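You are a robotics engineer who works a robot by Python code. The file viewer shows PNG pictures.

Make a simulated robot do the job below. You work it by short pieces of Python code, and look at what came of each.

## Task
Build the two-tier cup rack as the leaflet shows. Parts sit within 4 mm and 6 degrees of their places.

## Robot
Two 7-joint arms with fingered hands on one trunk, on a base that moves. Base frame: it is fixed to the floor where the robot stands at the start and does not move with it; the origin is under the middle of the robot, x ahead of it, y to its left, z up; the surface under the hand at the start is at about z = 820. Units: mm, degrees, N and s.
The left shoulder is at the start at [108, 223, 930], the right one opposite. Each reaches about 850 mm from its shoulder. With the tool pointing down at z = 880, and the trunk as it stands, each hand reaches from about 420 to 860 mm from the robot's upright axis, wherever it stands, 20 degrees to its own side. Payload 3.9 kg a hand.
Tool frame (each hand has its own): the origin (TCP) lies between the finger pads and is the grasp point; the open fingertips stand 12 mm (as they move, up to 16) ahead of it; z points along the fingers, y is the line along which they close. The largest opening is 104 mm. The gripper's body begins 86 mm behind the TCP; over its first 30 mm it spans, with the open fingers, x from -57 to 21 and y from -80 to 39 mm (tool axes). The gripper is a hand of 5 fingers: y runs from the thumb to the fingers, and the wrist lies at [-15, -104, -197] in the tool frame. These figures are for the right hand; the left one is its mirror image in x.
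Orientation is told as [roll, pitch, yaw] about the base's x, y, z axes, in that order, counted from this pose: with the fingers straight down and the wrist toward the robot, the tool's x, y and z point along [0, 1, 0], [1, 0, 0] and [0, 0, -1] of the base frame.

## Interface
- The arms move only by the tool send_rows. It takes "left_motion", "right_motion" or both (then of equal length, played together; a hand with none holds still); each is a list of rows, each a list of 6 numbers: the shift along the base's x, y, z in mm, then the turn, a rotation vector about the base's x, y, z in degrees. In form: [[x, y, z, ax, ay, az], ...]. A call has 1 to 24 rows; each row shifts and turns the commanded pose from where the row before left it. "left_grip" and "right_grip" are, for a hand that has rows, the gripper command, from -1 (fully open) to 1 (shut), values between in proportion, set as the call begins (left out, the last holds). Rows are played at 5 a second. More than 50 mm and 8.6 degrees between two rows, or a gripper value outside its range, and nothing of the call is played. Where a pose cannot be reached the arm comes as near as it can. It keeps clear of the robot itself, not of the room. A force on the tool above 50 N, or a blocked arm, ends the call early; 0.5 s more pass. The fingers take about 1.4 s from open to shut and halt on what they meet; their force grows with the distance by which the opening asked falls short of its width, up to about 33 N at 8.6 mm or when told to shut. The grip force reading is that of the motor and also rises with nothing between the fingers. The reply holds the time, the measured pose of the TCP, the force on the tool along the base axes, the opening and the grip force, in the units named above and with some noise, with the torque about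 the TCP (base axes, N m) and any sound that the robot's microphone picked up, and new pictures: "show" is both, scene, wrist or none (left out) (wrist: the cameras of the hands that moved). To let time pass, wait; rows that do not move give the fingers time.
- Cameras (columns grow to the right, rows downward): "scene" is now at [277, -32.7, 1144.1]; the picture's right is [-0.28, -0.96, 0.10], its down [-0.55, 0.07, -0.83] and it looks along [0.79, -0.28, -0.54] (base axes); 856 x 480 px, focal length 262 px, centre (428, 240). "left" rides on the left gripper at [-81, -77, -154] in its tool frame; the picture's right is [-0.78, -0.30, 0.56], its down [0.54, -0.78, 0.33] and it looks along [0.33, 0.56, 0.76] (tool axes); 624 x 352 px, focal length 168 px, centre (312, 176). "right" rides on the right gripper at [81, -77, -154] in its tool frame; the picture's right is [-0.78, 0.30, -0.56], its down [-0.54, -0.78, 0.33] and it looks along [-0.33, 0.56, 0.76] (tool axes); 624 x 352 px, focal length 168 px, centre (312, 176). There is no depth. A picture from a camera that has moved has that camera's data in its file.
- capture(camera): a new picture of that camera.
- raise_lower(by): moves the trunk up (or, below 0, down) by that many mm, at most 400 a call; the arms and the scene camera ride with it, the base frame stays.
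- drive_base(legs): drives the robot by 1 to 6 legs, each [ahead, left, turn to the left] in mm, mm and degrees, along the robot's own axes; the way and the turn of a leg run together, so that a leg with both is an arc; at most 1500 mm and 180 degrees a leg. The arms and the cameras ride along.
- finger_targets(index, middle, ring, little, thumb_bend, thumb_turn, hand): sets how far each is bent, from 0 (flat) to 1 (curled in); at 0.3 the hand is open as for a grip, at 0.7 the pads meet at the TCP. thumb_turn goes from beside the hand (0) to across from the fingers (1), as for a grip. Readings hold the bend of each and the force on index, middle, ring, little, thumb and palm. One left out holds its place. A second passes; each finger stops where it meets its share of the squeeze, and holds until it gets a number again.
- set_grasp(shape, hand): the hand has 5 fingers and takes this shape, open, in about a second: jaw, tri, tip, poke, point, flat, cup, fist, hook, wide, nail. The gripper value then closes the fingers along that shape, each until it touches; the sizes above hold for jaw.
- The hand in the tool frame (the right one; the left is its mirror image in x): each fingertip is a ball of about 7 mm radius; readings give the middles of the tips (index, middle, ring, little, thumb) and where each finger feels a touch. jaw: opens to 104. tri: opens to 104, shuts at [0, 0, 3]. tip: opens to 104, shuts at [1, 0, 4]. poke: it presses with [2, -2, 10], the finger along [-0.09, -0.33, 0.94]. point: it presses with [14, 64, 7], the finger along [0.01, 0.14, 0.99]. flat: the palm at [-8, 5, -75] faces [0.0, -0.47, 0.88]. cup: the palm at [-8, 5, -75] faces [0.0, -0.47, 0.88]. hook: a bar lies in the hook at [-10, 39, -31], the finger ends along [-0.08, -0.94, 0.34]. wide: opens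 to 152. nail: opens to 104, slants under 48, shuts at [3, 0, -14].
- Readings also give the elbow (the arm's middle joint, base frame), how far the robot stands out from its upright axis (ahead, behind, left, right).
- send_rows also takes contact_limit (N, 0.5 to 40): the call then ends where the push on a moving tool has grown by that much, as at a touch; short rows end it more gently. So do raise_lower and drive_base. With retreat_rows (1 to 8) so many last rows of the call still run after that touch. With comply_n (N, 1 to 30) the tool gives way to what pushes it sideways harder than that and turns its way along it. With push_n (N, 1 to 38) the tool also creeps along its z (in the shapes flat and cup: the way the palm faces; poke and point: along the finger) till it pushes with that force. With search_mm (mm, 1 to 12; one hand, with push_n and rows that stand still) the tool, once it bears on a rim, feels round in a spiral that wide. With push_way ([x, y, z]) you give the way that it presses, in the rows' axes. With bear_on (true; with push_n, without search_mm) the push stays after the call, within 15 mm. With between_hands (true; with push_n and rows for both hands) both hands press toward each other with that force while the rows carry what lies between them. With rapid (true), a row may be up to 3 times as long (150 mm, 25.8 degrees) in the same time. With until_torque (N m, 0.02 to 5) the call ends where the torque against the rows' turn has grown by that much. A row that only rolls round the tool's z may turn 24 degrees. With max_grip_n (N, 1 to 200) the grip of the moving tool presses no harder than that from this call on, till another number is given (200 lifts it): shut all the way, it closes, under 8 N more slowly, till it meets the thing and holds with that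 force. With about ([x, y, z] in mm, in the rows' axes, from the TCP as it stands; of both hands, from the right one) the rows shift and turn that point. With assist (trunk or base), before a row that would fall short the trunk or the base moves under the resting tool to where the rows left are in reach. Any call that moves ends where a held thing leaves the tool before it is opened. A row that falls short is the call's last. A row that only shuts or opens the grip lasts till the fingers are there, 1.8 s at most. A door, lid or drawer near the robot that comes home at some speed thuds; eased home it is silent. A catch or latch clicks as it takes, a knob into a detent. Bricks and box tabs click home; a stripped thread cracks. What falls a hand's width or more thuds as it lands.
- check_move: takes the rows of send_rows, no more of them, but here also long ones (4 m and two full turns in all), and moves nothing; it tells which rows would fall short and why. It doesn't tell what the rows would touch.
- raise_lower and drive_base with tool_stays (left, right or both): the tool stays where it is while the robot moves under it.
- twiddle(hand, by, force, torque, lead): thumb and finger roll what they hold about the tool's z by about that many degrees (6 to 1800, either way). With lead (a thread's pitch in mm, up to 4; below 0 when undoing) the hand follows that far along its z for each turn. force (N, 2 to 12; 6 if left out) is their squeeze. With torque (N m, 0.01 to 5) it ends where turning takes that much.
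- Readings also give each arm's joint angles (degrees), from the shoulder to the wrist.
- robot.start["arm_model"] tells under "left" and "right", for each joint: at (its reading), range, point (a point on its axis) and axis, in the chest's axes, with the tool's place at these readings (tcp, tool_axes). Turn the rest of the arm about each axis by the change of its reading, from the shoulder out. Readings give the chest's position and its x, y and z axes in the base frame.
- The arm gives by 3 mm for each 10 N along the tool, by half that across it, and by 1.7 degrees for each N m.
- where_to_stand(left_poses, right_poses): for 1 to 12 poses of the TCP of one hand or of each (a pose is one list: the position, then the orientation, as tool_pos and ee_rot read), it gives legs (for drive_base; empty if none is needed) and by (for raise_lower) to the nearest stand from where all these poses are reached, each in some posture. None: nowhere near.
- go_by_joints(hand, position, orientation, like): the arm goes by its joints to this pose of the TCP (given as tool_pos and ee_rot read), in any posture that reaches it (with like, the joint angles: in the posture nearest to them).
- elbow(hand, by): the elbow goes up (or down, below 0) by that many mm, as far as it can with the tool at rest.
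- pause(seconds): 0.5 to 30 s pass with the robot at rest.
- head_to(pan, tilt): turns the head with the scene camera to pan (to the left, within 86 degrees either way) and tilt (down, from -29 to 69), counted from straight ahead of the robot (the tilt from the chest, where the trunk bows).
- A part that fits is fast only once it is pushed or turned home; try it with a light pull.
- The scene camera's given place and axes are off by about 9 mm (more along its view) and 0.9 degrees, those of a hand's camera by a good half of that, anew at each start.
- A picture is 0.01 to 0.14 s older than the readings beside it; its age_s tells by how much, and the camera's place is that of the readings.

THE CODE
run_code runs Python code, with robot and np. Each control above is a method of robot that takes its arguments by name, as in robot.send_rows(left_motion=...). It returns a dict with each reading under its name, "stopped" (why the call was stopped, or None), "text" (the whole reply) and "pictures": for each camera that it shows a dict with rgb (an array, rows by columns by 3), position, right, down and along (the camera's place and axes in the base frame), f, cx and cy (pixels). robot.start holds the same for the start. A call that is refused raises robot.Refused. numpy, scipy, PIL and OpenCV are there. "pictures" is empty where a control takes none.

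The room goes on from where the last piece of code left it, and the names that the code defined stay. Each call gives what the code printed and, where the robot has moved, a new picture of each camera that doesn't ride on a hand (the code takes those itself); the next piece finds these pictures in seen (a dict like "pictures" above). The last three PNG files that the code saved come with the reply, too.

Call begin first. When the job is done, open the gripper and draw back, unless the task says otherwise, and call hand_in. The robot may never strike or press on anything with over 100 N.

Request:
begin()

```text
The code runs in /workdir/runs/start0.
time_s: 0.0
left_tool_pos: [546.4, 72.1, 1117.1]
left_ee_rot: [0.0, 0.0, 0.2]
left_force: [0.2, 0.5, -0.2]
left_moment: [0.0, -0.02, -0.01]
left_grip_width: 103.6
left_finger_force: 0.1
left_shape: jaw
left_bend: [0.3, 0.3, 0.3, 0.3, 0.3, 0.97]
left_finger forces: [0.0, 0.0, 0.0, 0.1, 0.0, 0.0]
left_fingertips: [[-5.8, 57.6, 3.1], [11.1, 58.8, 3.7], [27.5, 59.6, -0.2], [42.5, 57.0, -18.9], [-0.1, -58.4, 1.9]]
left_joint angles: [142.6, 16.6, -60.8, 74.6, 77.3, -115.4, 54.0]
left_elbow: [370.9, 300.9, 1109.9]
right_tool_pos: [475.8, -386.1, 1135.6]
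right_ee_rot: [0.1, 0.1, 0.0]
right_force: [-0.9, -0.3, 0.1]
right_moment: [-0.01, 0.01, 0.01]
right_grip_width: 103.8
right_finger_force: 0.1
right_shape: jaw
right_bend: [0.3, 0.3, 0.3, 0.3, 0.3, 0.97]
right_finger forces: [0.1, 0.0, 0.0, 0.0, 0.0, 0.1]
right_fingertips: [[6.4, 57.7, 2.9], [-10.6, 58.7, 4.3], [-27.9, 59.3, -0.3], [-43.1, 57.1, -18.9], [-0.3, -58.9, 2.1]]
right_joint angles: [156.7, 56.9, -73.1, 78.9, -89.5, 115.4, -157.1]
right_elbow: [239.5, -487.1, 1075.9]
trunk travel left (down, up): [-75.0, 316.0]
robot x, y, heading: [-1.1, -1.0, -0.0]
stands out: [622.0, 452.0, 378.0, 557.0]
chest position: [72.5, -1.0, 942.7]
chest axes: [[0.9375, 0.0005, -0.3481], [0.0, 1.0, 0.0014], [0.3481, -0.0013, 0.9375]]
head pan, tilt: [-17.1, 13.6]
at 0 s; pictures: scene
```

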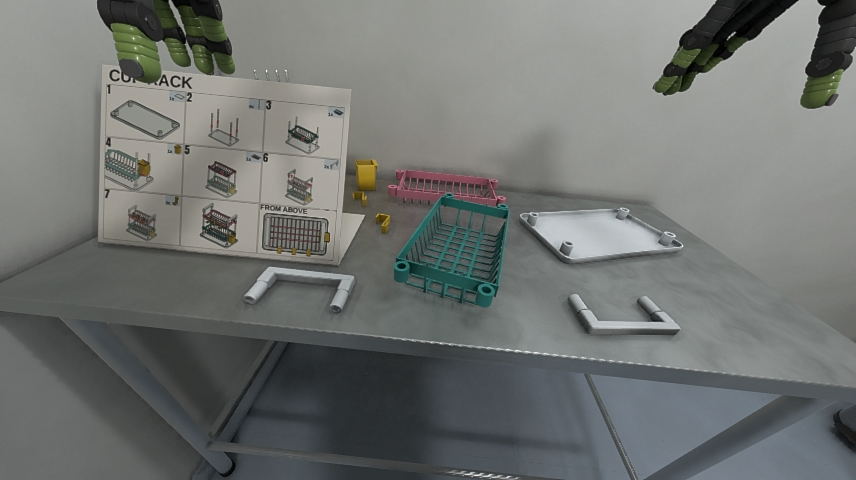

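```python
import numpy as np, cv2, time
from PIL import Image
print(robot.start.keys())
print(robot.start['text'])
print(robot.start['arm_model'])
def save(pic,name,scale=2,crop=None):
    im=pic['rgb']
    if crop is not None:
        x0,y0,x1,y1=crop
        im=im[y0:y1,x0:x1]
    im=cv2.resize(im,None,fx=scale,fy=scale,interpolation=cv2.INTER_CUBIC)
    Image.fromarray(im).save(name)
r=robot.capture(camera='scene'); ps=r['pictures']['scene']
print({k:v for k,v in ps.items() if k!='rgb'})
save(ps,'a.png',4,(80,50,380,290))
r=robot.capture(camera='left'); pl=r['pictures']['left']; save(pl,'l.png',2)
r=robot.capture(camera='right'); pr=r['pictures']['right']; save(pr,'r.png',2)
```

```text
dict_keys(['stopped', 'text', 'time_s', 'left_tool_pos', 'left_ee_rot', 'left_force', 'left_moment', 'left_grip_width', 'left_finger_force', 'left_shape', 'left_bend', 'left_finger forces', 'left_fingertips', 'left_joint angles', 'left_elbow', 'right_tool_pos', 'right_ee_rot', 'right_force', 'right_moment', 'right_grip_width', 'right_finger_force', 'right_shape', 'right_bend', 'right_finger forces', 'right_fingertips', 'right_joint angles', 'right_elbow', 'trunk travel left (down, up)', 'robot x, y, heading', 'stands out', 'chest position', 'chest axes', 'head pan, tilt', 'pictures', 'arm_model'])
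time_s: 0.0
left_tool_pos: [546.4, 72.1, 1117.1]
left_ee_rot: [0.0, 0.0, 0.2]
left_force: [0.2, 0.5, -0.2]
left_moment: [0.0, -0.02, -0.01]
left_grip_width: 103.6
left_finger_force: 0.1
left_shape: jaw
left_bend: [0.3, 0.3, 0.3, 0.3, 0.3, 0.97]
left_finger forces: [0.0, 0.0, 0.0, 0.1, 0.0, 0.0]
left_fingertips: [[-5.8, 57.6, 3.1], [11.1, 58.8, 3.7], [27.5, 59.6, -0.2], [42.5, 57.0, -18.9], [-0.1, -58.4, 1.9]]
left_joint angles: [142.6, 16.6, -60.8, 74.6, 77.3, -115.4, 54.0]
left_elbow: [370.9, 300.9, 1109.9]
right_tool_pos: [475.8, -386.1, 1135.6]
right_ee_rot: [0.1, 0.1, 0.0]
right_force: [-0.9, -0.3, 0.1]
right_moment: [-0.01, 0.01, 0.01]
right_grip_width: 103.8
right_finger_force: 0.1
right_shape: jaw
right_bend: [0.3, 0.3, 0.3, 0.3, 0.3, 0.97]
right_finger forces: [0.1, 0.0, 0.0, 0.0, 0.0, 0.1]
right_fingertips: [[6.4, 57.7, 2.9], [-10.6, 58.7, 4.3], [-27.9, 59.3, -0.3], [-43.1, 57.1, -18.9], [-0.3, -58.9, 2.1]]
right_joint angles: [156.7, 56.9, -73.1, 78.9, -89.5, 115.4, -157.1]
right_elbow: [239.5, -487.1, 1075.9]
trunk travel left (down, up): [-75.0, 316.0]
robot x, y, heading: [-1.1, -1.0, -0.0]
stands out: [622.0, 452.0, 378.0, 557.0]
chest position: [72.5, -1.0, 942.7]
chest axes: [[0.9375, 0.0005, -0.3481], [0.0, 1.0, 0.0014], [0.3481, -0.0013, 0.9375]]
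head pan, tilt: [-17.1, 13.6]
{'left': {'at': [142.58, 16.56, -60.8, 74.57, 77.26, -115.36, 54.05], 'range': [[-66.0, 170.0], [-23.0, 147.0], [-147.0, 147.0], [2.0, 144.0], [-164.0, 164.0], [-115.0, 115.0], [-172.0, 172.0]], 'point': [[37.2, 154.9, -0.3], [37.2, 224.4, -0.4], [94.3, 252.4, 74.6], [222.6, 301.3, 259.3], [227.8, 240.6, 337.2], [212.4, 90.5, 476.9], [258.7, 90.5, 447.3]], 'axis': [[-0.0005, -1.0, 0.0013], [-0.796, 0.0012, 0.6054], [-0.5804, -0.2858, -0.7626], [0.7788, -0.4685, -0.4171], [0.075, 0.7298, -0.6796], [-0.4357, -0.589, -0.6806], [-0.8426, 0.0011, 0.5385]], 'slides': [False, False, False, False, False, False, False], 'tcp': [379.1, 75.2, 328.5], 'tool_axes': [[-0.0003, 1.0, -0.0025], [0.9372, 0.0012, 0.3489], [0.3489, -0.0023, -0.9372]]}, 'right': {'at': [156.74, 56.91, -73.07, 78.93, -89.53, 115.38, -157.13], 'range': [[-66.0, 170.0], [-23.0, 147.0], [-147.0, 147.0], [2.0, 144.0], [-164.0, 164.0], [-115.0, 115.0], [-172.0, 172.0]], 'point': [[37.0, -152.2, 0.1], [37.0, -221.7, 0.2], [58.0, -304.0, 49.7], [108.0, -485.6, 182.1], [120.4, -469.8, 278.9], [138.3, -397.3, 470.5], [184.6, -397.3, 440.9]], 'axis': [[-0.0005, -1.0, 0.0013], [0.9199, -0.001, -0.3922], [0.2137, -0.8372, 0.5033], [-0.9758, -0.1583, 0.151], [0.0869, 0.3529, 0.9316], [-0.2089, 0.9208, -0.3293], [0.8429, -0.0013, -0.5381]], 'slides': [False, False, False, False, False, False, False], 'tcp': [305.0, -382.6, 322.1], 'tool_axes': [[0.0003, 1.0, -0.0019], [0.937, 0.0004, 0.3493], [0.3493, -0.0019, -0.937]]}}
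{'position': array([ 277. ,  -32.7, 1144.1]), 'right': array([-0.2757, -0.9559,  0.101 ]), 'down': array([-0.5496,  0.0705, -0.8324]), 'along': array([ 0.7886, -0.285 , -0.5448]), 'f': 261.8, 'cx': 428.0, 'cy': 240.0, 'age_s': 0.053}
at 0 s; pictures: a.png, l.png, r.png
```

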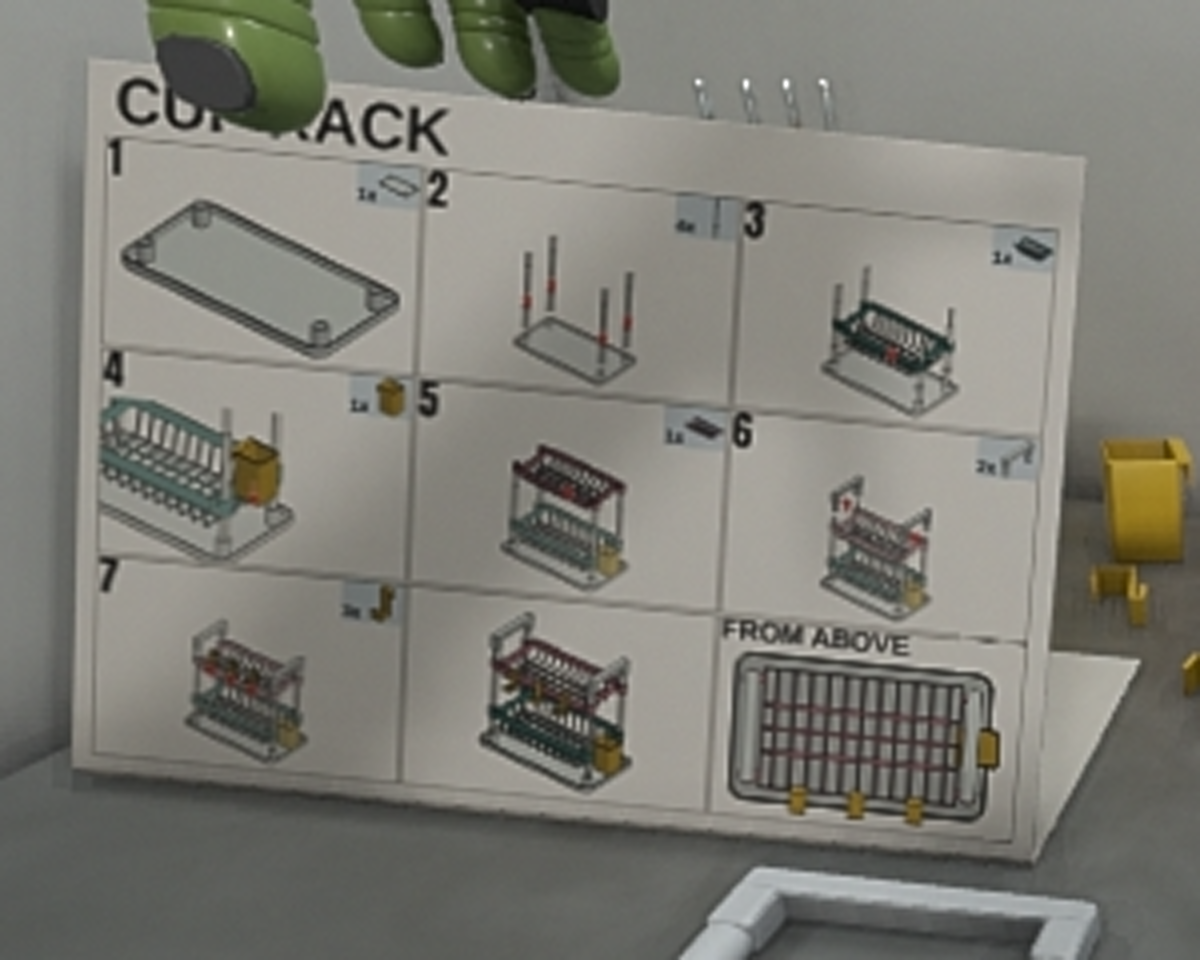

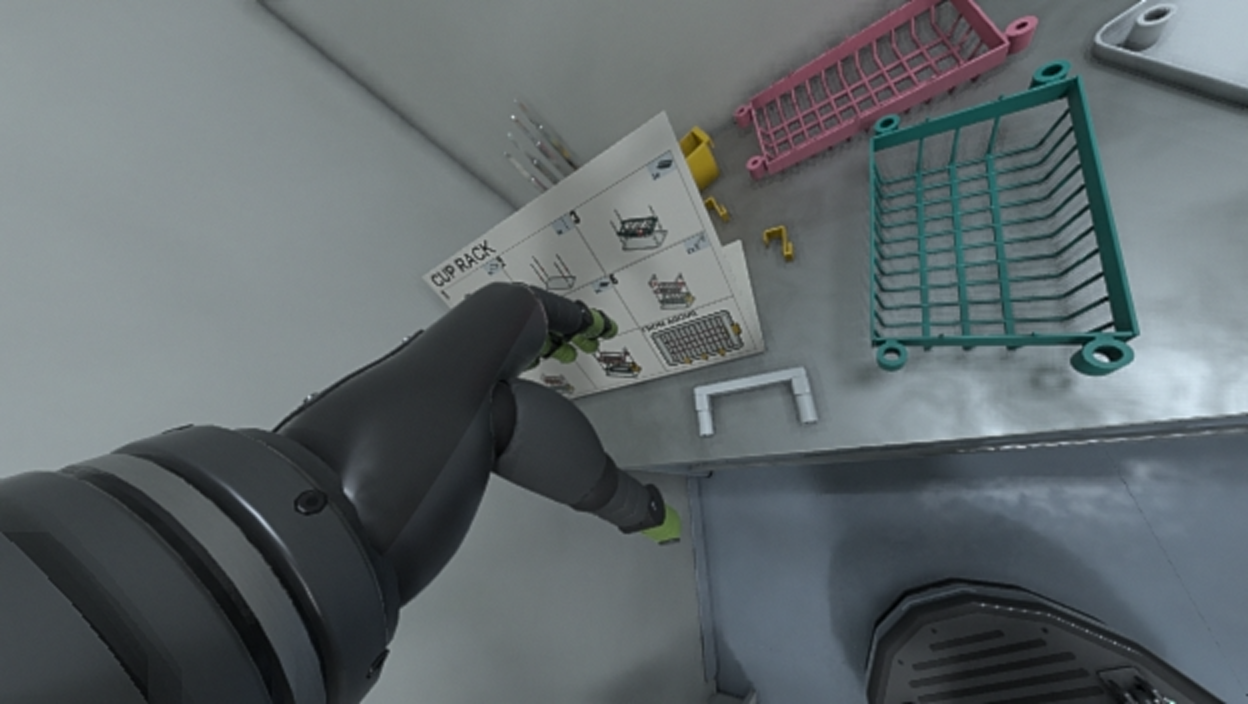

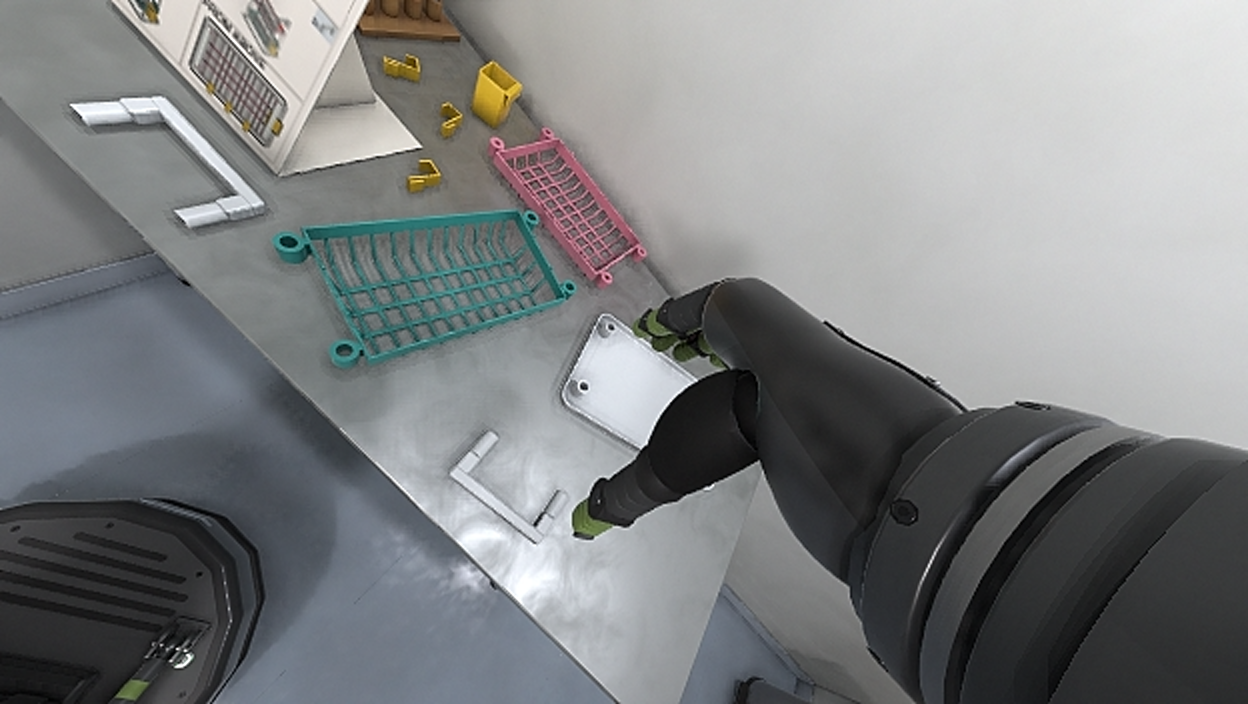

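```python
from scipy.spatial.transform import Rotation as Rot
np.set_printoptions(precision=1,suppress=True,linewidth=150)
def ray(pic,u,v):
    d=np.array(pic['along'])+np.array(pic['right'])*(u-pic['cx'])/pic['f']+np.array(pic['down'])*(v-pic['cy'])/pic['f']
    return np.array(pic['position'],float),d/np.linalg.norm(d)
def bp(pic,u,v,z=820):
    o,d=ray(pic,u,v); return o+d*(z-o[2])/d[2]
def proj(pic,P):
    P=np.asarray(P,float); q=P-np.array(pic['position'])
    z=q@np.array(pic['along'])
    return np.stack([pic['cx']+pic['f']*(q@np.array(pic['right']))/z,pic['cy']+pic['f']*(q@np.array(pic['down']))/z],-1)
def tri(obs):
    A=np.zeros((3,3));b=np.zeros(3)
    for pic,u,v in obs:
        o,d=ray(pic,u,v);M=np.eye(3)-np.outer(d,d);A+=M;b+=M@o
    P=np.linalg.solve(A,b)
    res=[np.linalg.norm(np.cross(P-ray(*ob)[0],ray(*ob)[1])) for ob in obs]
    return P,np.array(res)
for n,(u,v) in dict(leafBL=(98,242),leafBR=(338,265),leafback=(365,215),tabFL=(0,305),tabFR=(855,383),tabBR=(650,203),tabB=(350,175),h1a=(250,302),h1b=(335,312),h2a=(590,332),h2b=(678,331),cup=(367,190),hook1=(360,203),hook2=(383,231),t1=(520,220),t2=(570,263),t3=(684,250),t4=(622,212)).items():
    print(n,bp(ps,u,v))
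print('green')
print(tri([(ps,401,266),(pl,891/2,354/2),(pr,289/2,242/2)]))
print(tri([(ps,486,289),(pl,1107/2,352/2),(pr,344/2,349/2)]))
print(tri([(ps,447,197),(pl,886/2,122/2),(pr,532/2,215/2)]))
print(tri([(ps,503,207),(pl,1052/2,70/2),(pr,570/2,286/2)]))
print('leaflet')
print(tri([(ps,351,89),(pl,665/2,112/2)]))
print(tri([(ps,102,65),(pl,422/2,277/2)]))
print(tri([(ps,338,265),(pl,763/2,350/2),(pr,279/2,175/2)]))
print('posts')
print(tri([(ps,255,70),(pl,507/2,154/2)]))
print(tri([(ps,286,70),(pl,517/2,100/2)]))
print('tray')
print(tri([(ps,567,243),(pr,584/2,386/2)]))
print(tri([(ps,534,214),(pr,610/2,326/2),(pl,1157/2,15/2)]))
```

```text
leafBL [817.7 407.  820. ]
leafBR [685.6  -7.9 820. ]
leafback [877.7 -73.5 820. ]
tabFL [667.  425.3 820. ]
tabFR [ 292.  -733.7  820. ]
tabBR [  877.2 -1081.9   820. ]
tabB [1163.5  -48.3  820. ]
h1a [615.2 119.9 820. ]
h1b [571.4  -3.1 820. ]
h2a [ 454.7 -389.   820. ]
h2b [ 423.9 -548.2  820. ]
cup [1035.3  -92.7  820. ]
hook1 [947.4 -66.1 820. ]
hook2 [ 796.3 -107.5  820. ]
t1 [ 810.5 -488.1  820. ]
t2 [ 617.  -491.6  820. ]
t3 [ 614.8 -858.2  820. ]
t4 [ 824.1 -884.3  820. ]
green
(array([ 568. , -100.4,  894.9]), array([4.6, 4.5, 4.4]))
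(array([ 499.6, -201.8,  898.2]), array([5.2, 6.1, 2.2]))
(array([ 796.8, -254.7,  898.4]), array([2.9, 1.9, 3. ]))
(array([ 723.4, -354.5,  904.1]), array([5.7, 6.2, 2.8]))
leaflet
(array([ 768.1,  -50. , 1104.8]), array([1.1, 1.1]))
(array([ 921.5,  333.3, 1093.9]), array([2.8, 2.8]))
(array([660.9,  -8.2, 834.3]), array([4.3, 3.8, 5.3]))
posts
(array([ 952.6,  118.2, 1107.7]), array([2.2, 2.2]))
(array([1056.1,   78.4, 1108.6]), array([1.8, 1.8]))
tray
(array([ 605.5, -443.1,  884.6]), array([0.9, 0.9]))
(array([ 724.6, -443.2,  881.1]), array([7.2, 3.2, 7.9]))
at 0 s; pictures: none, as the robot has not moved
```

```python
R0=np.array([[0,1,0],[1,0,0],[0,0,-1.]]).T
def E2R(e): return Rot.from_euler('xyz',e,degrees=True).as_matrix()@R0
def R2E(R): return Rot.from_matrix(R@R0.T).as_euler('xyz',degrees=True)
def Rv(v): return Rot.from_rotvec(np.radians(np.asarray(v,float))).as_matrix()
def Rz(a): return Rv([0,0,a])
S=dict(robot.start)
def upd(r):
    for k,v in r.items():
        if k not in('pictures',): S[k]=v
    return r
def pos(h): return np.array(S[h+'_tool_pos'],float)
def ori(h): return E2R(S[h+'_ee_rot'])
def st(h=None,full=False):
    for hh in ([h] if h else ['left','right']):
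        print(hh,'pos',pos(hh),'rot',np.array(S[hh+'_ee_rot']),'F',np.array(S[hh+'_force']),'M',S[hh+'_moment'],'w',S[hh+'_grip_width'],'gf',S[hh+'_finger_force'],'ff',S[hh+'_finger forces'],'J',np.array(S[hh+'_joint angles']).round(0),'elb',np.array(S[hh+'_elbow']).round(0))
        if full: print('   tips',S[hh+'_fingertips'],'bend',S[hh+'_bend'])
    if S.get('stopped'): print('STOPPED',S['stopped'])
def extra(r):
    known=('time_s','left_','right_','trunk travel','robot x','stands out','chest ','head pan')
    ls=[l for l in r['text'].split('\n') if not l.startswith(known)]
    if ls: print('  >>',' | '.join(ls))
def mkrows(p0,Ra,p1,Rb,step=35,astep=6,n=None):
    d=np.asarray(p1,float)-p0
    rv=np.degrees(Rot.from_matrix(Rb@Ra.T).as_rotvec())
    if n is None: n=max(1,int(np.ceil(max(np.linalg.norm(d)/step,np.linalg.norm(rv)/astep))))
    return [list(map(float,np.r_[d/n,rv/n]))]*n
def asR(o,h):
    if o is None: return ori(h)
    o=np.asarray(o,float)
    return o if o.shape==(3,3) else E2R(o)
def send(h,rows,grip=None,**kw):
    r=None
    for i in range(0,len(rows),24):
        a={h+'_motion':[list(map(float,x)) for x in rows[i:i+24]]}
        if grip is not None: a[h+'_grip']=float(grip)
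        r=upd(robot.send_rows(**a,**kw)); extra(r)
        if r['stopped']: print('STOP',r['stopped']); break
    return r
def move(h,p=None,o=None,step=35,astep=6,grip=None,**kw):
    p=pos(h) if p is None else np.asarray(p,float)
    Rb=asR(o,h)
    rows=mkrows(pos(h),ori(h),p,Rb,step,astep)
    return send(h,rows,grip,**kw)
def rel(h,d,rv=(0,0,0),step=35,astep=6,grip=None,**kw):
    d=np.asarray(d,float);rv=np.asarray(rv,float)
    n=max(1,int(np.ceil(max(np.linalg.norm(d)/step,np.linalg.norm(rv)/astep))))
    return send(h,[np.r_[d/n,rv/n]]*n,grip,**kw)
def chk(h,wps):
    rows=[];p0=pos(h);Ra=ori(h)
    for p,o in wps:
        Rb=asR(o,h); rows+=mkrows(p0,Ra,p,Rb,n=1); p0=np.asarray(p,float);Ra=Rb
    r=robot.check_move(**{h+'_motion':rows}); print(r['text']); return r
def cap(c,name=None,scale=2,crop=None):
    p=robot.capture(camera=c)['pictures'][c]
    if name: save(p,name,scale,crop)
    return p
r=chk('left',[([560,200,1100],[0,-20,-22]),([640,200,1020],[0,-20,-22])])
print(r.keys())
```

```text
every row is in reach
left fingertips at the last pose, as now bent (base frame): [[687.0, 175.0, 1037.0], [695.0, 190.0, 1037.0], [701.0, 206.0, 1041.0], [698.0, 223.0, 1058.0], [588.0, 222.0, 998.0]]
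dict_keys(['stopped', 'text', 'every row is in reach', 'left fingertips at the last pose, as now bent (base frame)', 'pictures'])
at 0 s; pictures: scene
```

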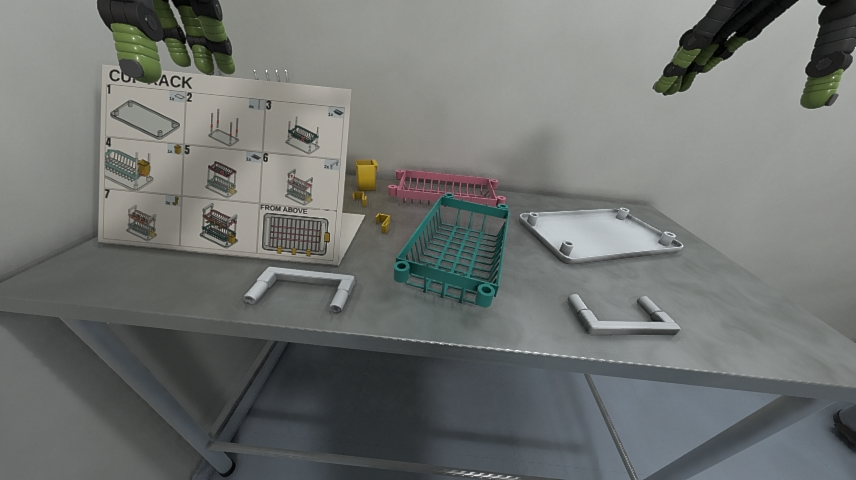

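```python
move('left',[560,200,1100],[0,-20,-22],grip=0.8)
move('left',[680,220,1020],[0,-20,-22]); st('left')
p1=cap('left','l1.png',2)
```

```text
>> left joints allow a turn about the tool's z of: [100.0, -110.0]
  >> left joints allow a turn about the tool's z of: [80.0, -140.0]
left pos [ 679.7  222.9 1020.6] rot [  0.1 -19.8 -22.2] F [0.2 0.8 0.5] M [0.02, 0.05, 0.0] w 10.1 gf 0.1 ff [0.1, 0.1, 0.0, 0.0, 0.0, 0.0] J [120.  45. -58.  84.  76. -75.  16.] elb [345. 443. 981.]
at 4 s; pictures: scene, l1.png
```

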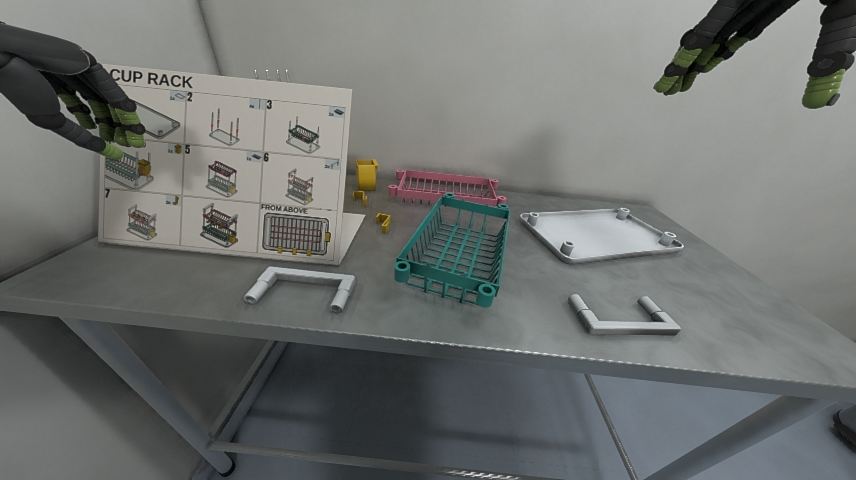

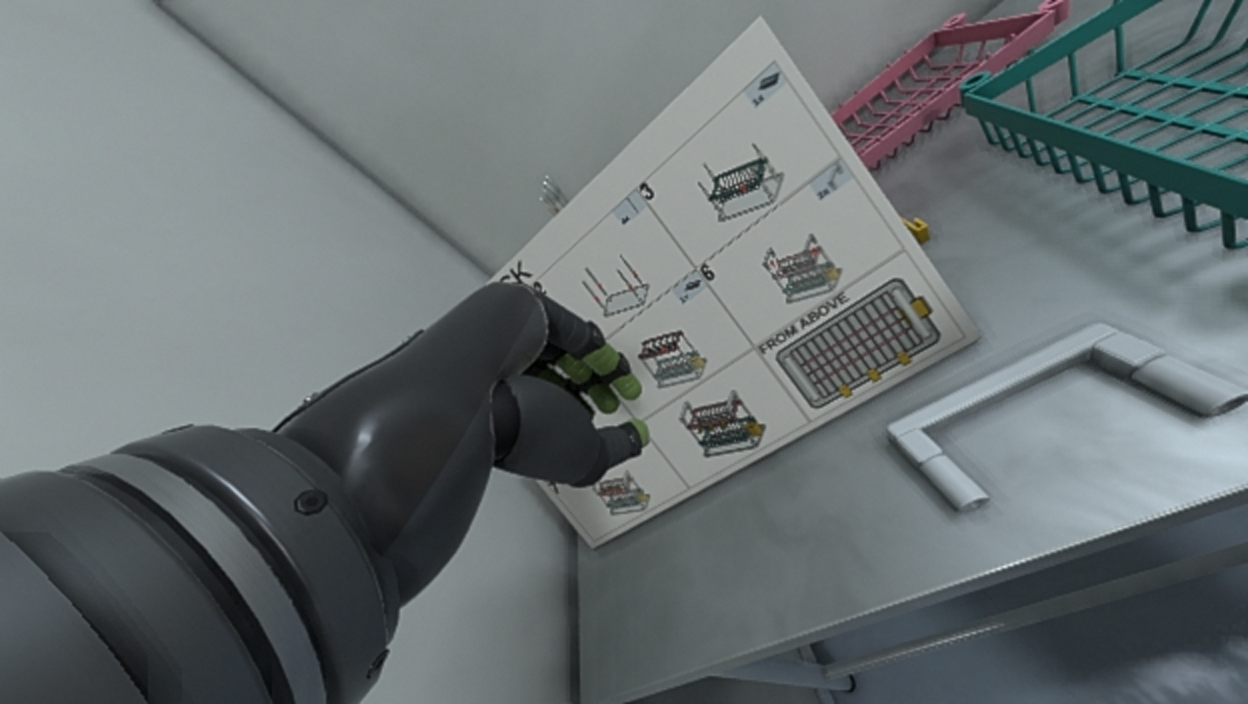

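```python
TR,e=tri([(ps,351.5,89),(pl,665/2,112/2),(p1,761/2,16/2)]);print(TR,e)
BR,e=tri([(ps,338,265),(pl,763/2,350/2),(pr,279/2,175/2),(p1,982/2,338/2)]);print(BR,e)
BL,e=tri([(ps,98,242),(p1,594/2,548/2)]);print(BL,e)
TL,e=tri([(ps,102,65),(pl,422/2,277/2)]);print(TL,e)
ex=(BR-BL);W=np.linalg.norm(ex);ex/=W
ey=TR-BR;H=np.linalg.norm(ey);ey-=ex*(ex@ey);ey/=np.linalg.norm(ey)
nL=np.cross(ex,ey);print(W,H,ex*100,ey*100,nL*100)
CAMT={'left':np.array([-81,-77,-154.]),'right':np.array([81,-77,-154.])}
def align(a,b):
    a=a/np.linalg.norm(a);b=b/np.linalg.norm(b);c=np.cross(a,b);s=np.linalg.norm(c)
    return np.eye(3) if s<1e-9 else Rot.from_rotvec(c/s*np.arctan2(s,a@b)).as_matrix()
m=np.array([-0.5,0.38,0.78]);m/=np.linalg.norm(m)
Rn=E2R([0,-20,-22])
for spin in (-40,-20,0,20,40):
    Rw=Rv(nL*spin)@align(Rn@m,-nL)@Rn
    tgt=BL+ex*W*5/6+ey*H*0.17
    c=tgt+nL*150
    p=c-Rw@CAMT['left']
    print(spin,R2E(Rw),p,'wrist',p+Rw@np.array([15,-104,-197]),'clear',(p-BL)@nL)
```

```text
[ 794.4  -51.2 1094.6] [8.5 4.1 5.7]
[662.1  -6.7 830.6] [6.8 2.4 4.3 4.2]
[785.5 381.1 839.2] [0.2 0.2]
[ 921.5  333.3 1093.9] [2.8 2.8]
407.06592284967996 298.6672145801303 [-30.3 -95.3  -2.1] [ 44.  -16.   88.4] [-84.6  25.9  46.7]
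-40 [ 59.5 -34.4 -45.2] [749.6 162.7 983.5] wrist [ 529.1  154.6 1018. ] clear 41.27211263789148
-20 [ 38.3 -39.6 -22.9] [736.2 194.5 941.7] wrist [ 523.2  164.7 1001.5] clear 41.27211263789146
0 [ 15.7 -37.8   0.7] [714.8 210.1 894.3] wrist [514.5 168.6 983.7] clear 41.27211263789144
20 [ -3.1 -29.5  20.6] [688.1 207.7 847.2] wrist [504.1 165.7 966.6] clear 41.27211263789148
40 [-16.6 -16.9  35.5] [659.2 187.6 806. ] wrist [493.4 156.3 952.3] clear 41.2721126378914
at 4 s; pictures: none, as the robot has not moved
```

```python
Rw=Rv(nL*-20)@align(Rn@m,-nL)@Rn
def leafpose(a,b,dist,Rw=Rw):
    return BL+ex*W*a+ey*H*b+nL*dist-Rw@CAMT['left']
def rect(pic,a0=0,a1=1,b0=0,b1=1,res=3):
    us=np.arange(a0*W,a1*W,1/res);vs=np.arange(b1*H,b0*H,-1/res)
    U,V=np.meshgrid(us,vs)
    P=BL+U[...,None]*ex+V[...,None]*ey
    uv=proj(pic,P).astype(np.float32)
    return cv2.remap(pic['rgb'],uv[...,0]-0.5,uv[...,1]-0.5,cv2.INTER_CUBIC)
chk('left',[(leafpose(.8,.3,190),Rw)])
move('left',leafpose(.8,.3,190),Rw,contact_limit=8); st('left')
p2=cap('left','l1.png',2)
Image.fromarray(rect(p2,-.05,1.05,-.05,1.05)).save('a.png')
```

```text
every row is in reach
left fingertips at the last pose, as now bent (base frame): [[736.0, 201.0, 998.0], [735.0, 216.0, 1006.0], [732.0, 228.0, 1016.0], [724.0, 237.0, 1033.0], [717.0, 213.0, 985.0]]
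  >> left joints allow a turn about the tool's z of: [200.0, -150.0]
left pos [725.4 208.3 995.4] rot [ 37.9 -39.8 -22.7] F [ 0.7  0.2 -0.3] M [-0.02, 0.04, 0.04] w 10.1 gf 0.1 ff [0.0, 0.0, 0.0, 0.0, 0.0, 0.0] J [115.  42. -73. 104.  21. -74.  40.] elb [364. 424. 957.]
at 6 s; pictures: scene, l1.png, a.png
```

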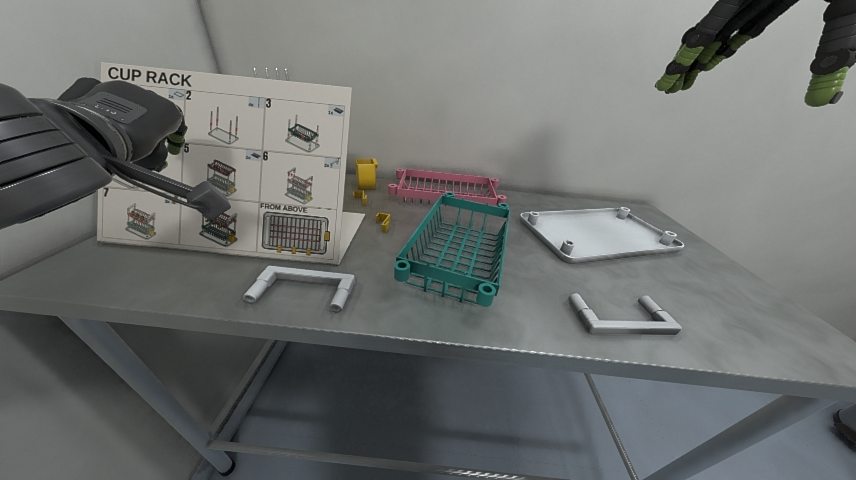

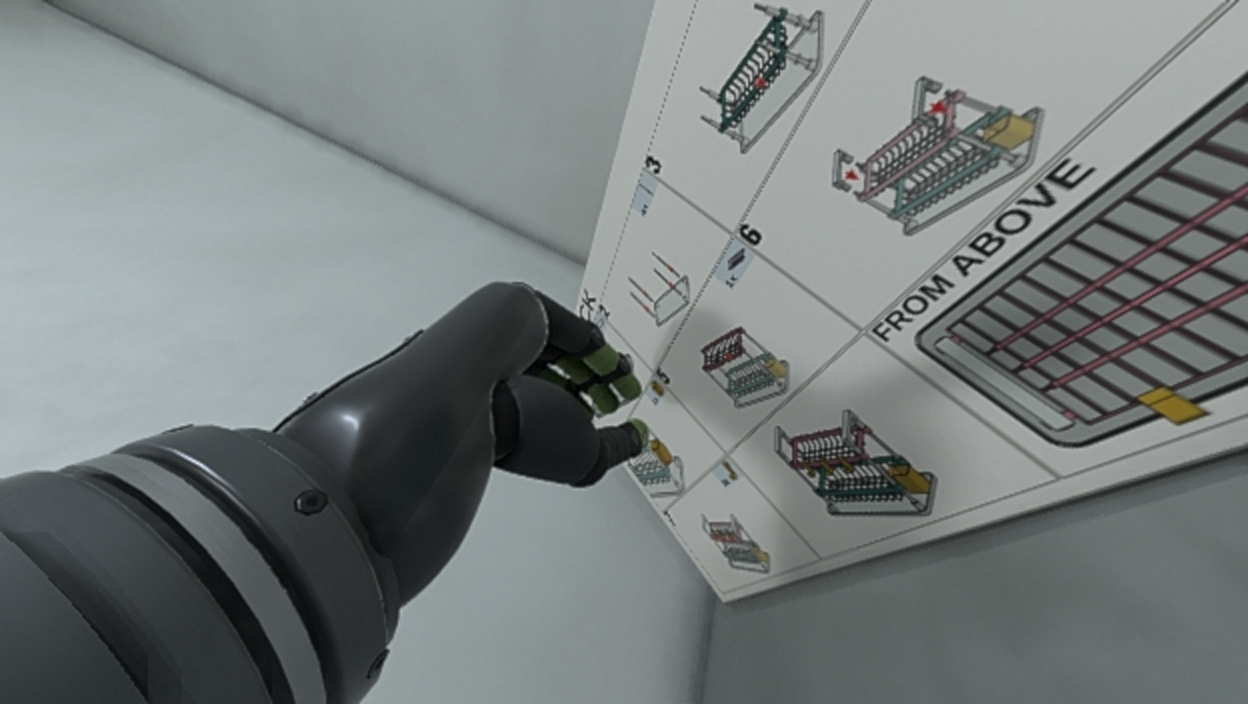

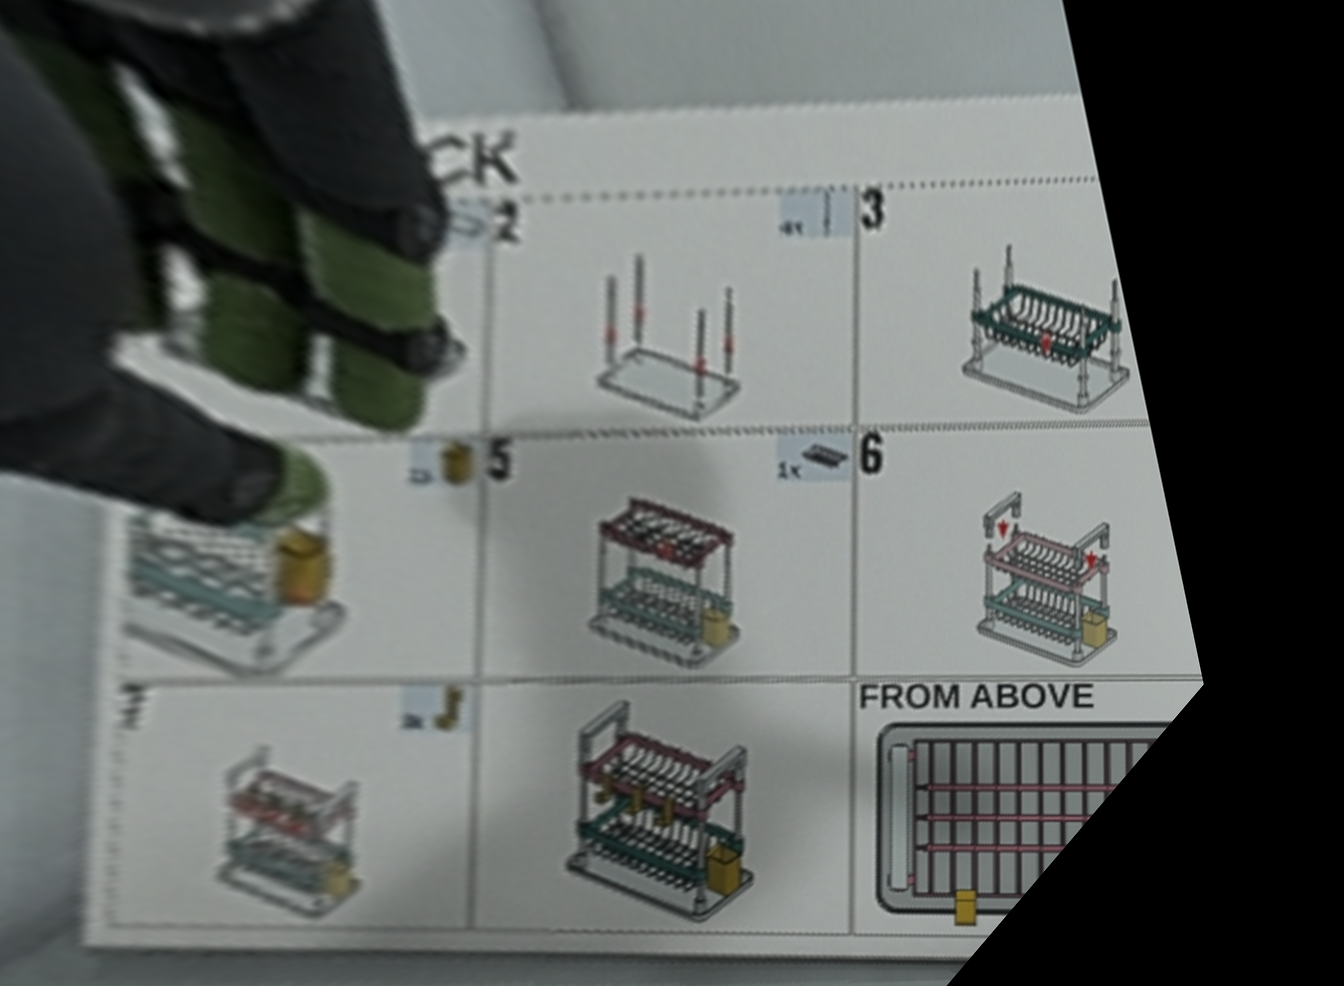

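```python
pts=[]
for a,b in [((868,332),(755,347)),((737,237),(697,266)),((1060,478),(810,422)),((820,559),(688,489)),((643,169),(638,185)),((724,602),(594,548))]:
    P,e=tri([(p2,a[0]/2,a[1]/2),(p1,b[0]/2,b[1]/2)]); print(P,e,(P-BL)@nL); pts.append(P)
```

```text
[752.8 114.5 905.6] [1.3 1.3] -10.3123108255319
[796.2  99.6 982.9] [2.8 2.8] -14.732354221220692
[708.7 129.6 834.7] [0.9 0.9] -2.236288705561102
[754.5 257.7 833.3] [0.2 0.2] -8.45334499925136
[ 833.5   86.  1060.9] [2.4 2.4] -13.364894219801029
[794.  387.7 828.9] [0.1 0.1] -10.32539021426729
at 6 s; pictures: none, as the robot has not moved
```

```python
pts=np.array(pts)
c0=pts.mean(0);u_,s_,vt=np.linalg.svd(pts-c0);n2=vt[2]*np.sign(vt[2]@nL);print(n2*100)
ex=pts[2]-pts[3];ex-=n2*(ex@n2);ex/=np.linalg.norm(ex);nL=n2;ey=np.cross(nL,ex);BL=pts[5]-nL*((pts[5]-c0)@nL);W=415;H=285
LP={}
move('left',leafpose(.75,.3,170),Rw,contact_limit=8)
LP['fin']=cap('left')
move('left',leafpose(.98,.27,175),Rw,contact_limit=8); st('left')
LP['top']=cap('left','l1.png',2)
Image.fromarray(rect(LP['top'],.62,1.02,-.02,.36,8)).save('a.png')
Image.fromarray(rect(LP['fin'],.32,.7,-.02,.36,8)).save('b.png')
```

```text
[-81.9  27.4  50.4]
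  >> left joints allow a turn about the tool's z of: [150.0, -170.0]
  >> left joints allow a turn about the tool's z of: [200.0, -120.0]
left pos [716.5 142.5 978.5] rot [ 38.4 -39.7 -23.2] F [-0.1  0.3  0.1] M [0.04, -0.01, -0.02] w 10.1 gf 0.1 ff [0.0, 0.0, 0.0, 0.0, 0.0, 0.0] J [115.  33. -75. 104.  16. -81.  44.] elb [389. 387. 958.]
at 13 s; pictures: scene, l1.png, a.png, b.png
```

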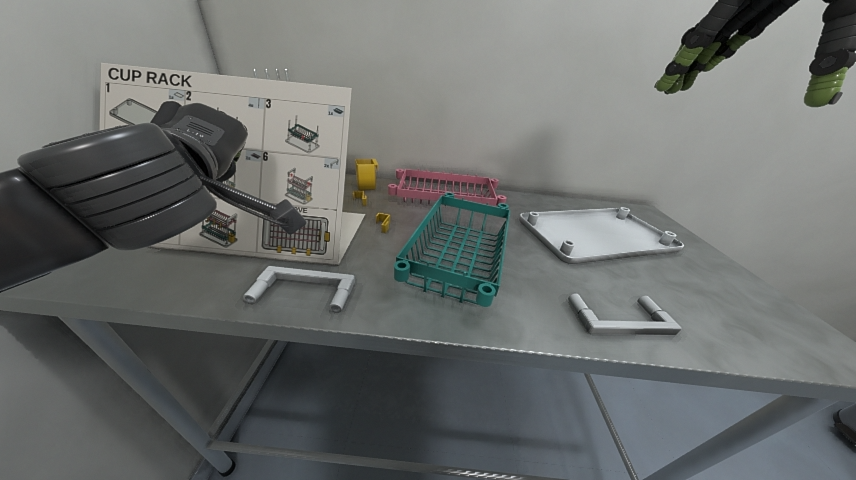

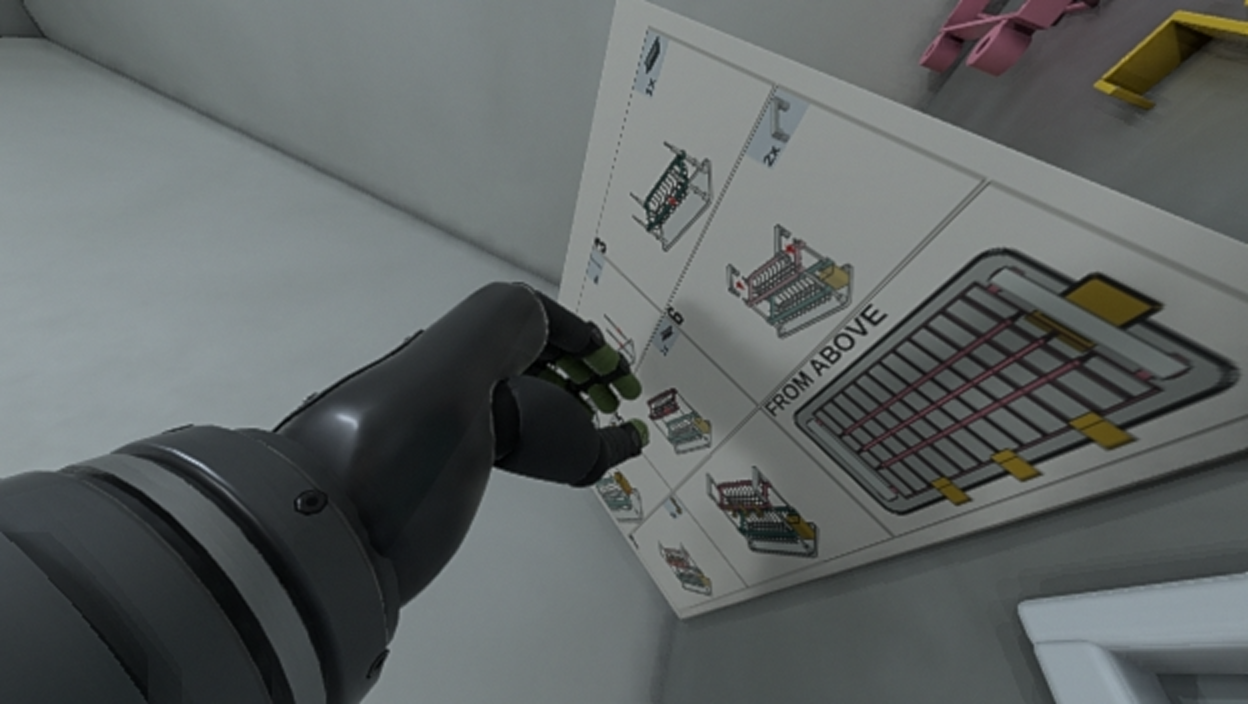

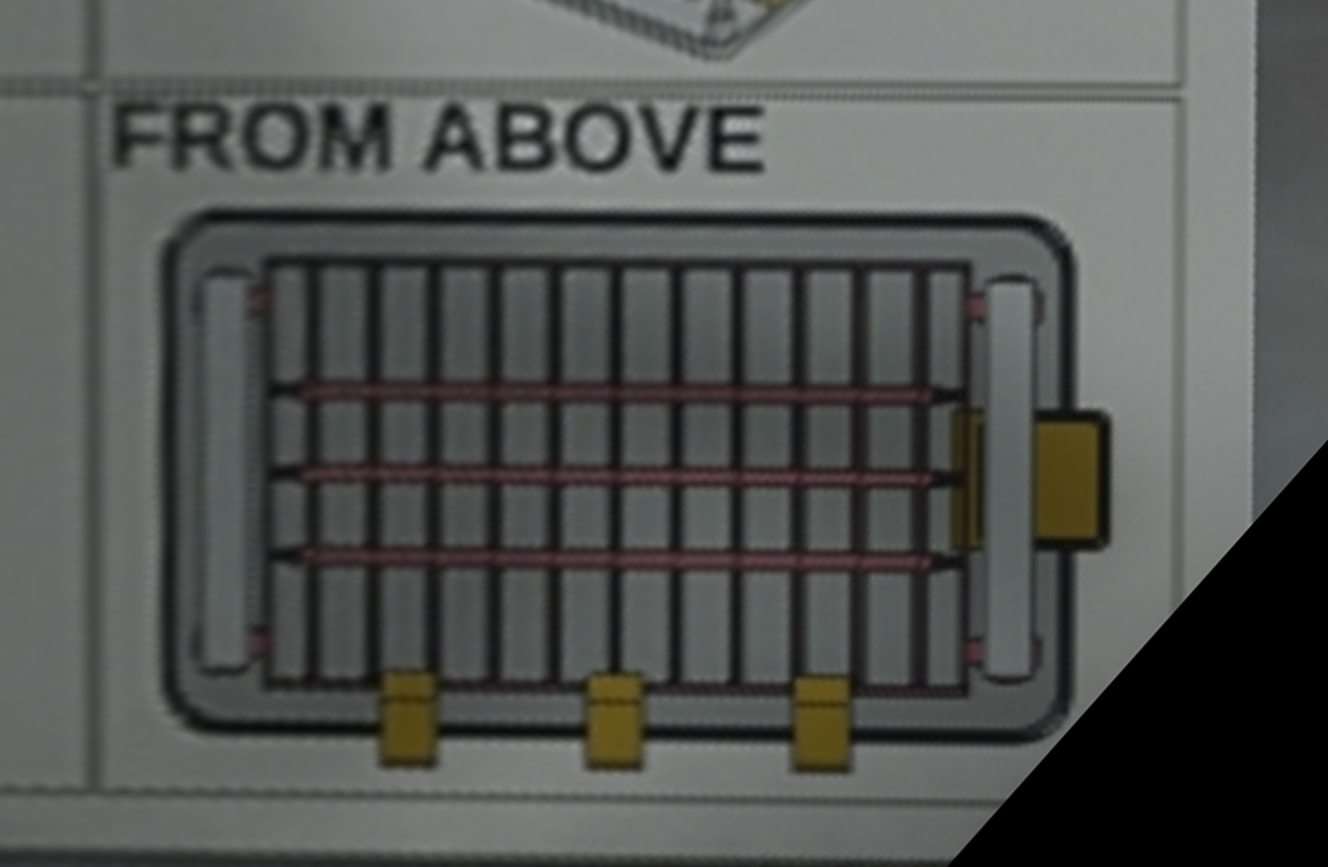

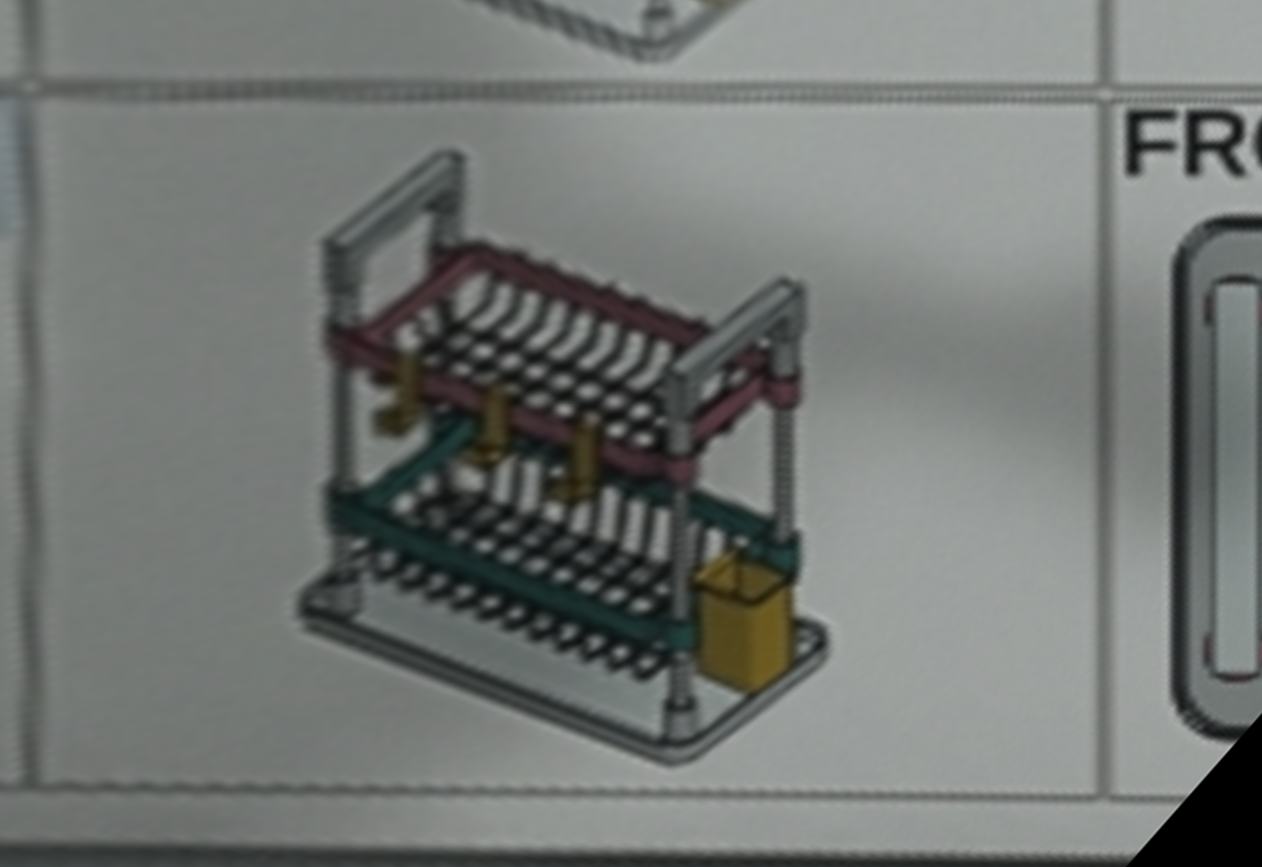

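```python
move('left',leafpose(.85,.5,165),Rw,contact_limit=8); LP['6']=cap('left')
move('left',leafpose(.85,.78,165),Rw,contact_limit=8); LP['3']=cap('left')
move('left',leafpose(.52,.78,165),Rw,contact_limit=8); LP['2']=cap('left')
st('left')
Image.fromarray(rect(LP['6'],.64,1.0,.3,.64,8)).save('a.png')
Image.fromarray(rect(LP['3'],.64,1.0,.6,.94,8)).save('b.png')
Image.fromarray(rect(LP['2'],.32,.68,.6,.94,8)).save('c.png')
```

```text
>> left joints allow a turn about the tool's z of: [100.0, -110.0]
  >> left joints allow a turn about the tool's z of: [70.0, -80.0]
  >> left joints allow a turn about the tool's z of: [40.0, -70.0]
left pos [ 857.4  298.6 1097.7] rot [ 38.1 -39.8 -22.9] F [-0.2  0.2 -0.1] M [-0.02, 0.03, -0.02] w 10.1 gf 0.0 ff [0.1, 0.0, 0.0, 0.0, 0.1, 0.1] J [125.  29. -69.  53.  38. -47.  11.] elb [ 393.  365. 1012.]
at 26 s; pictures: scene, a.png, b.png, c.png
```

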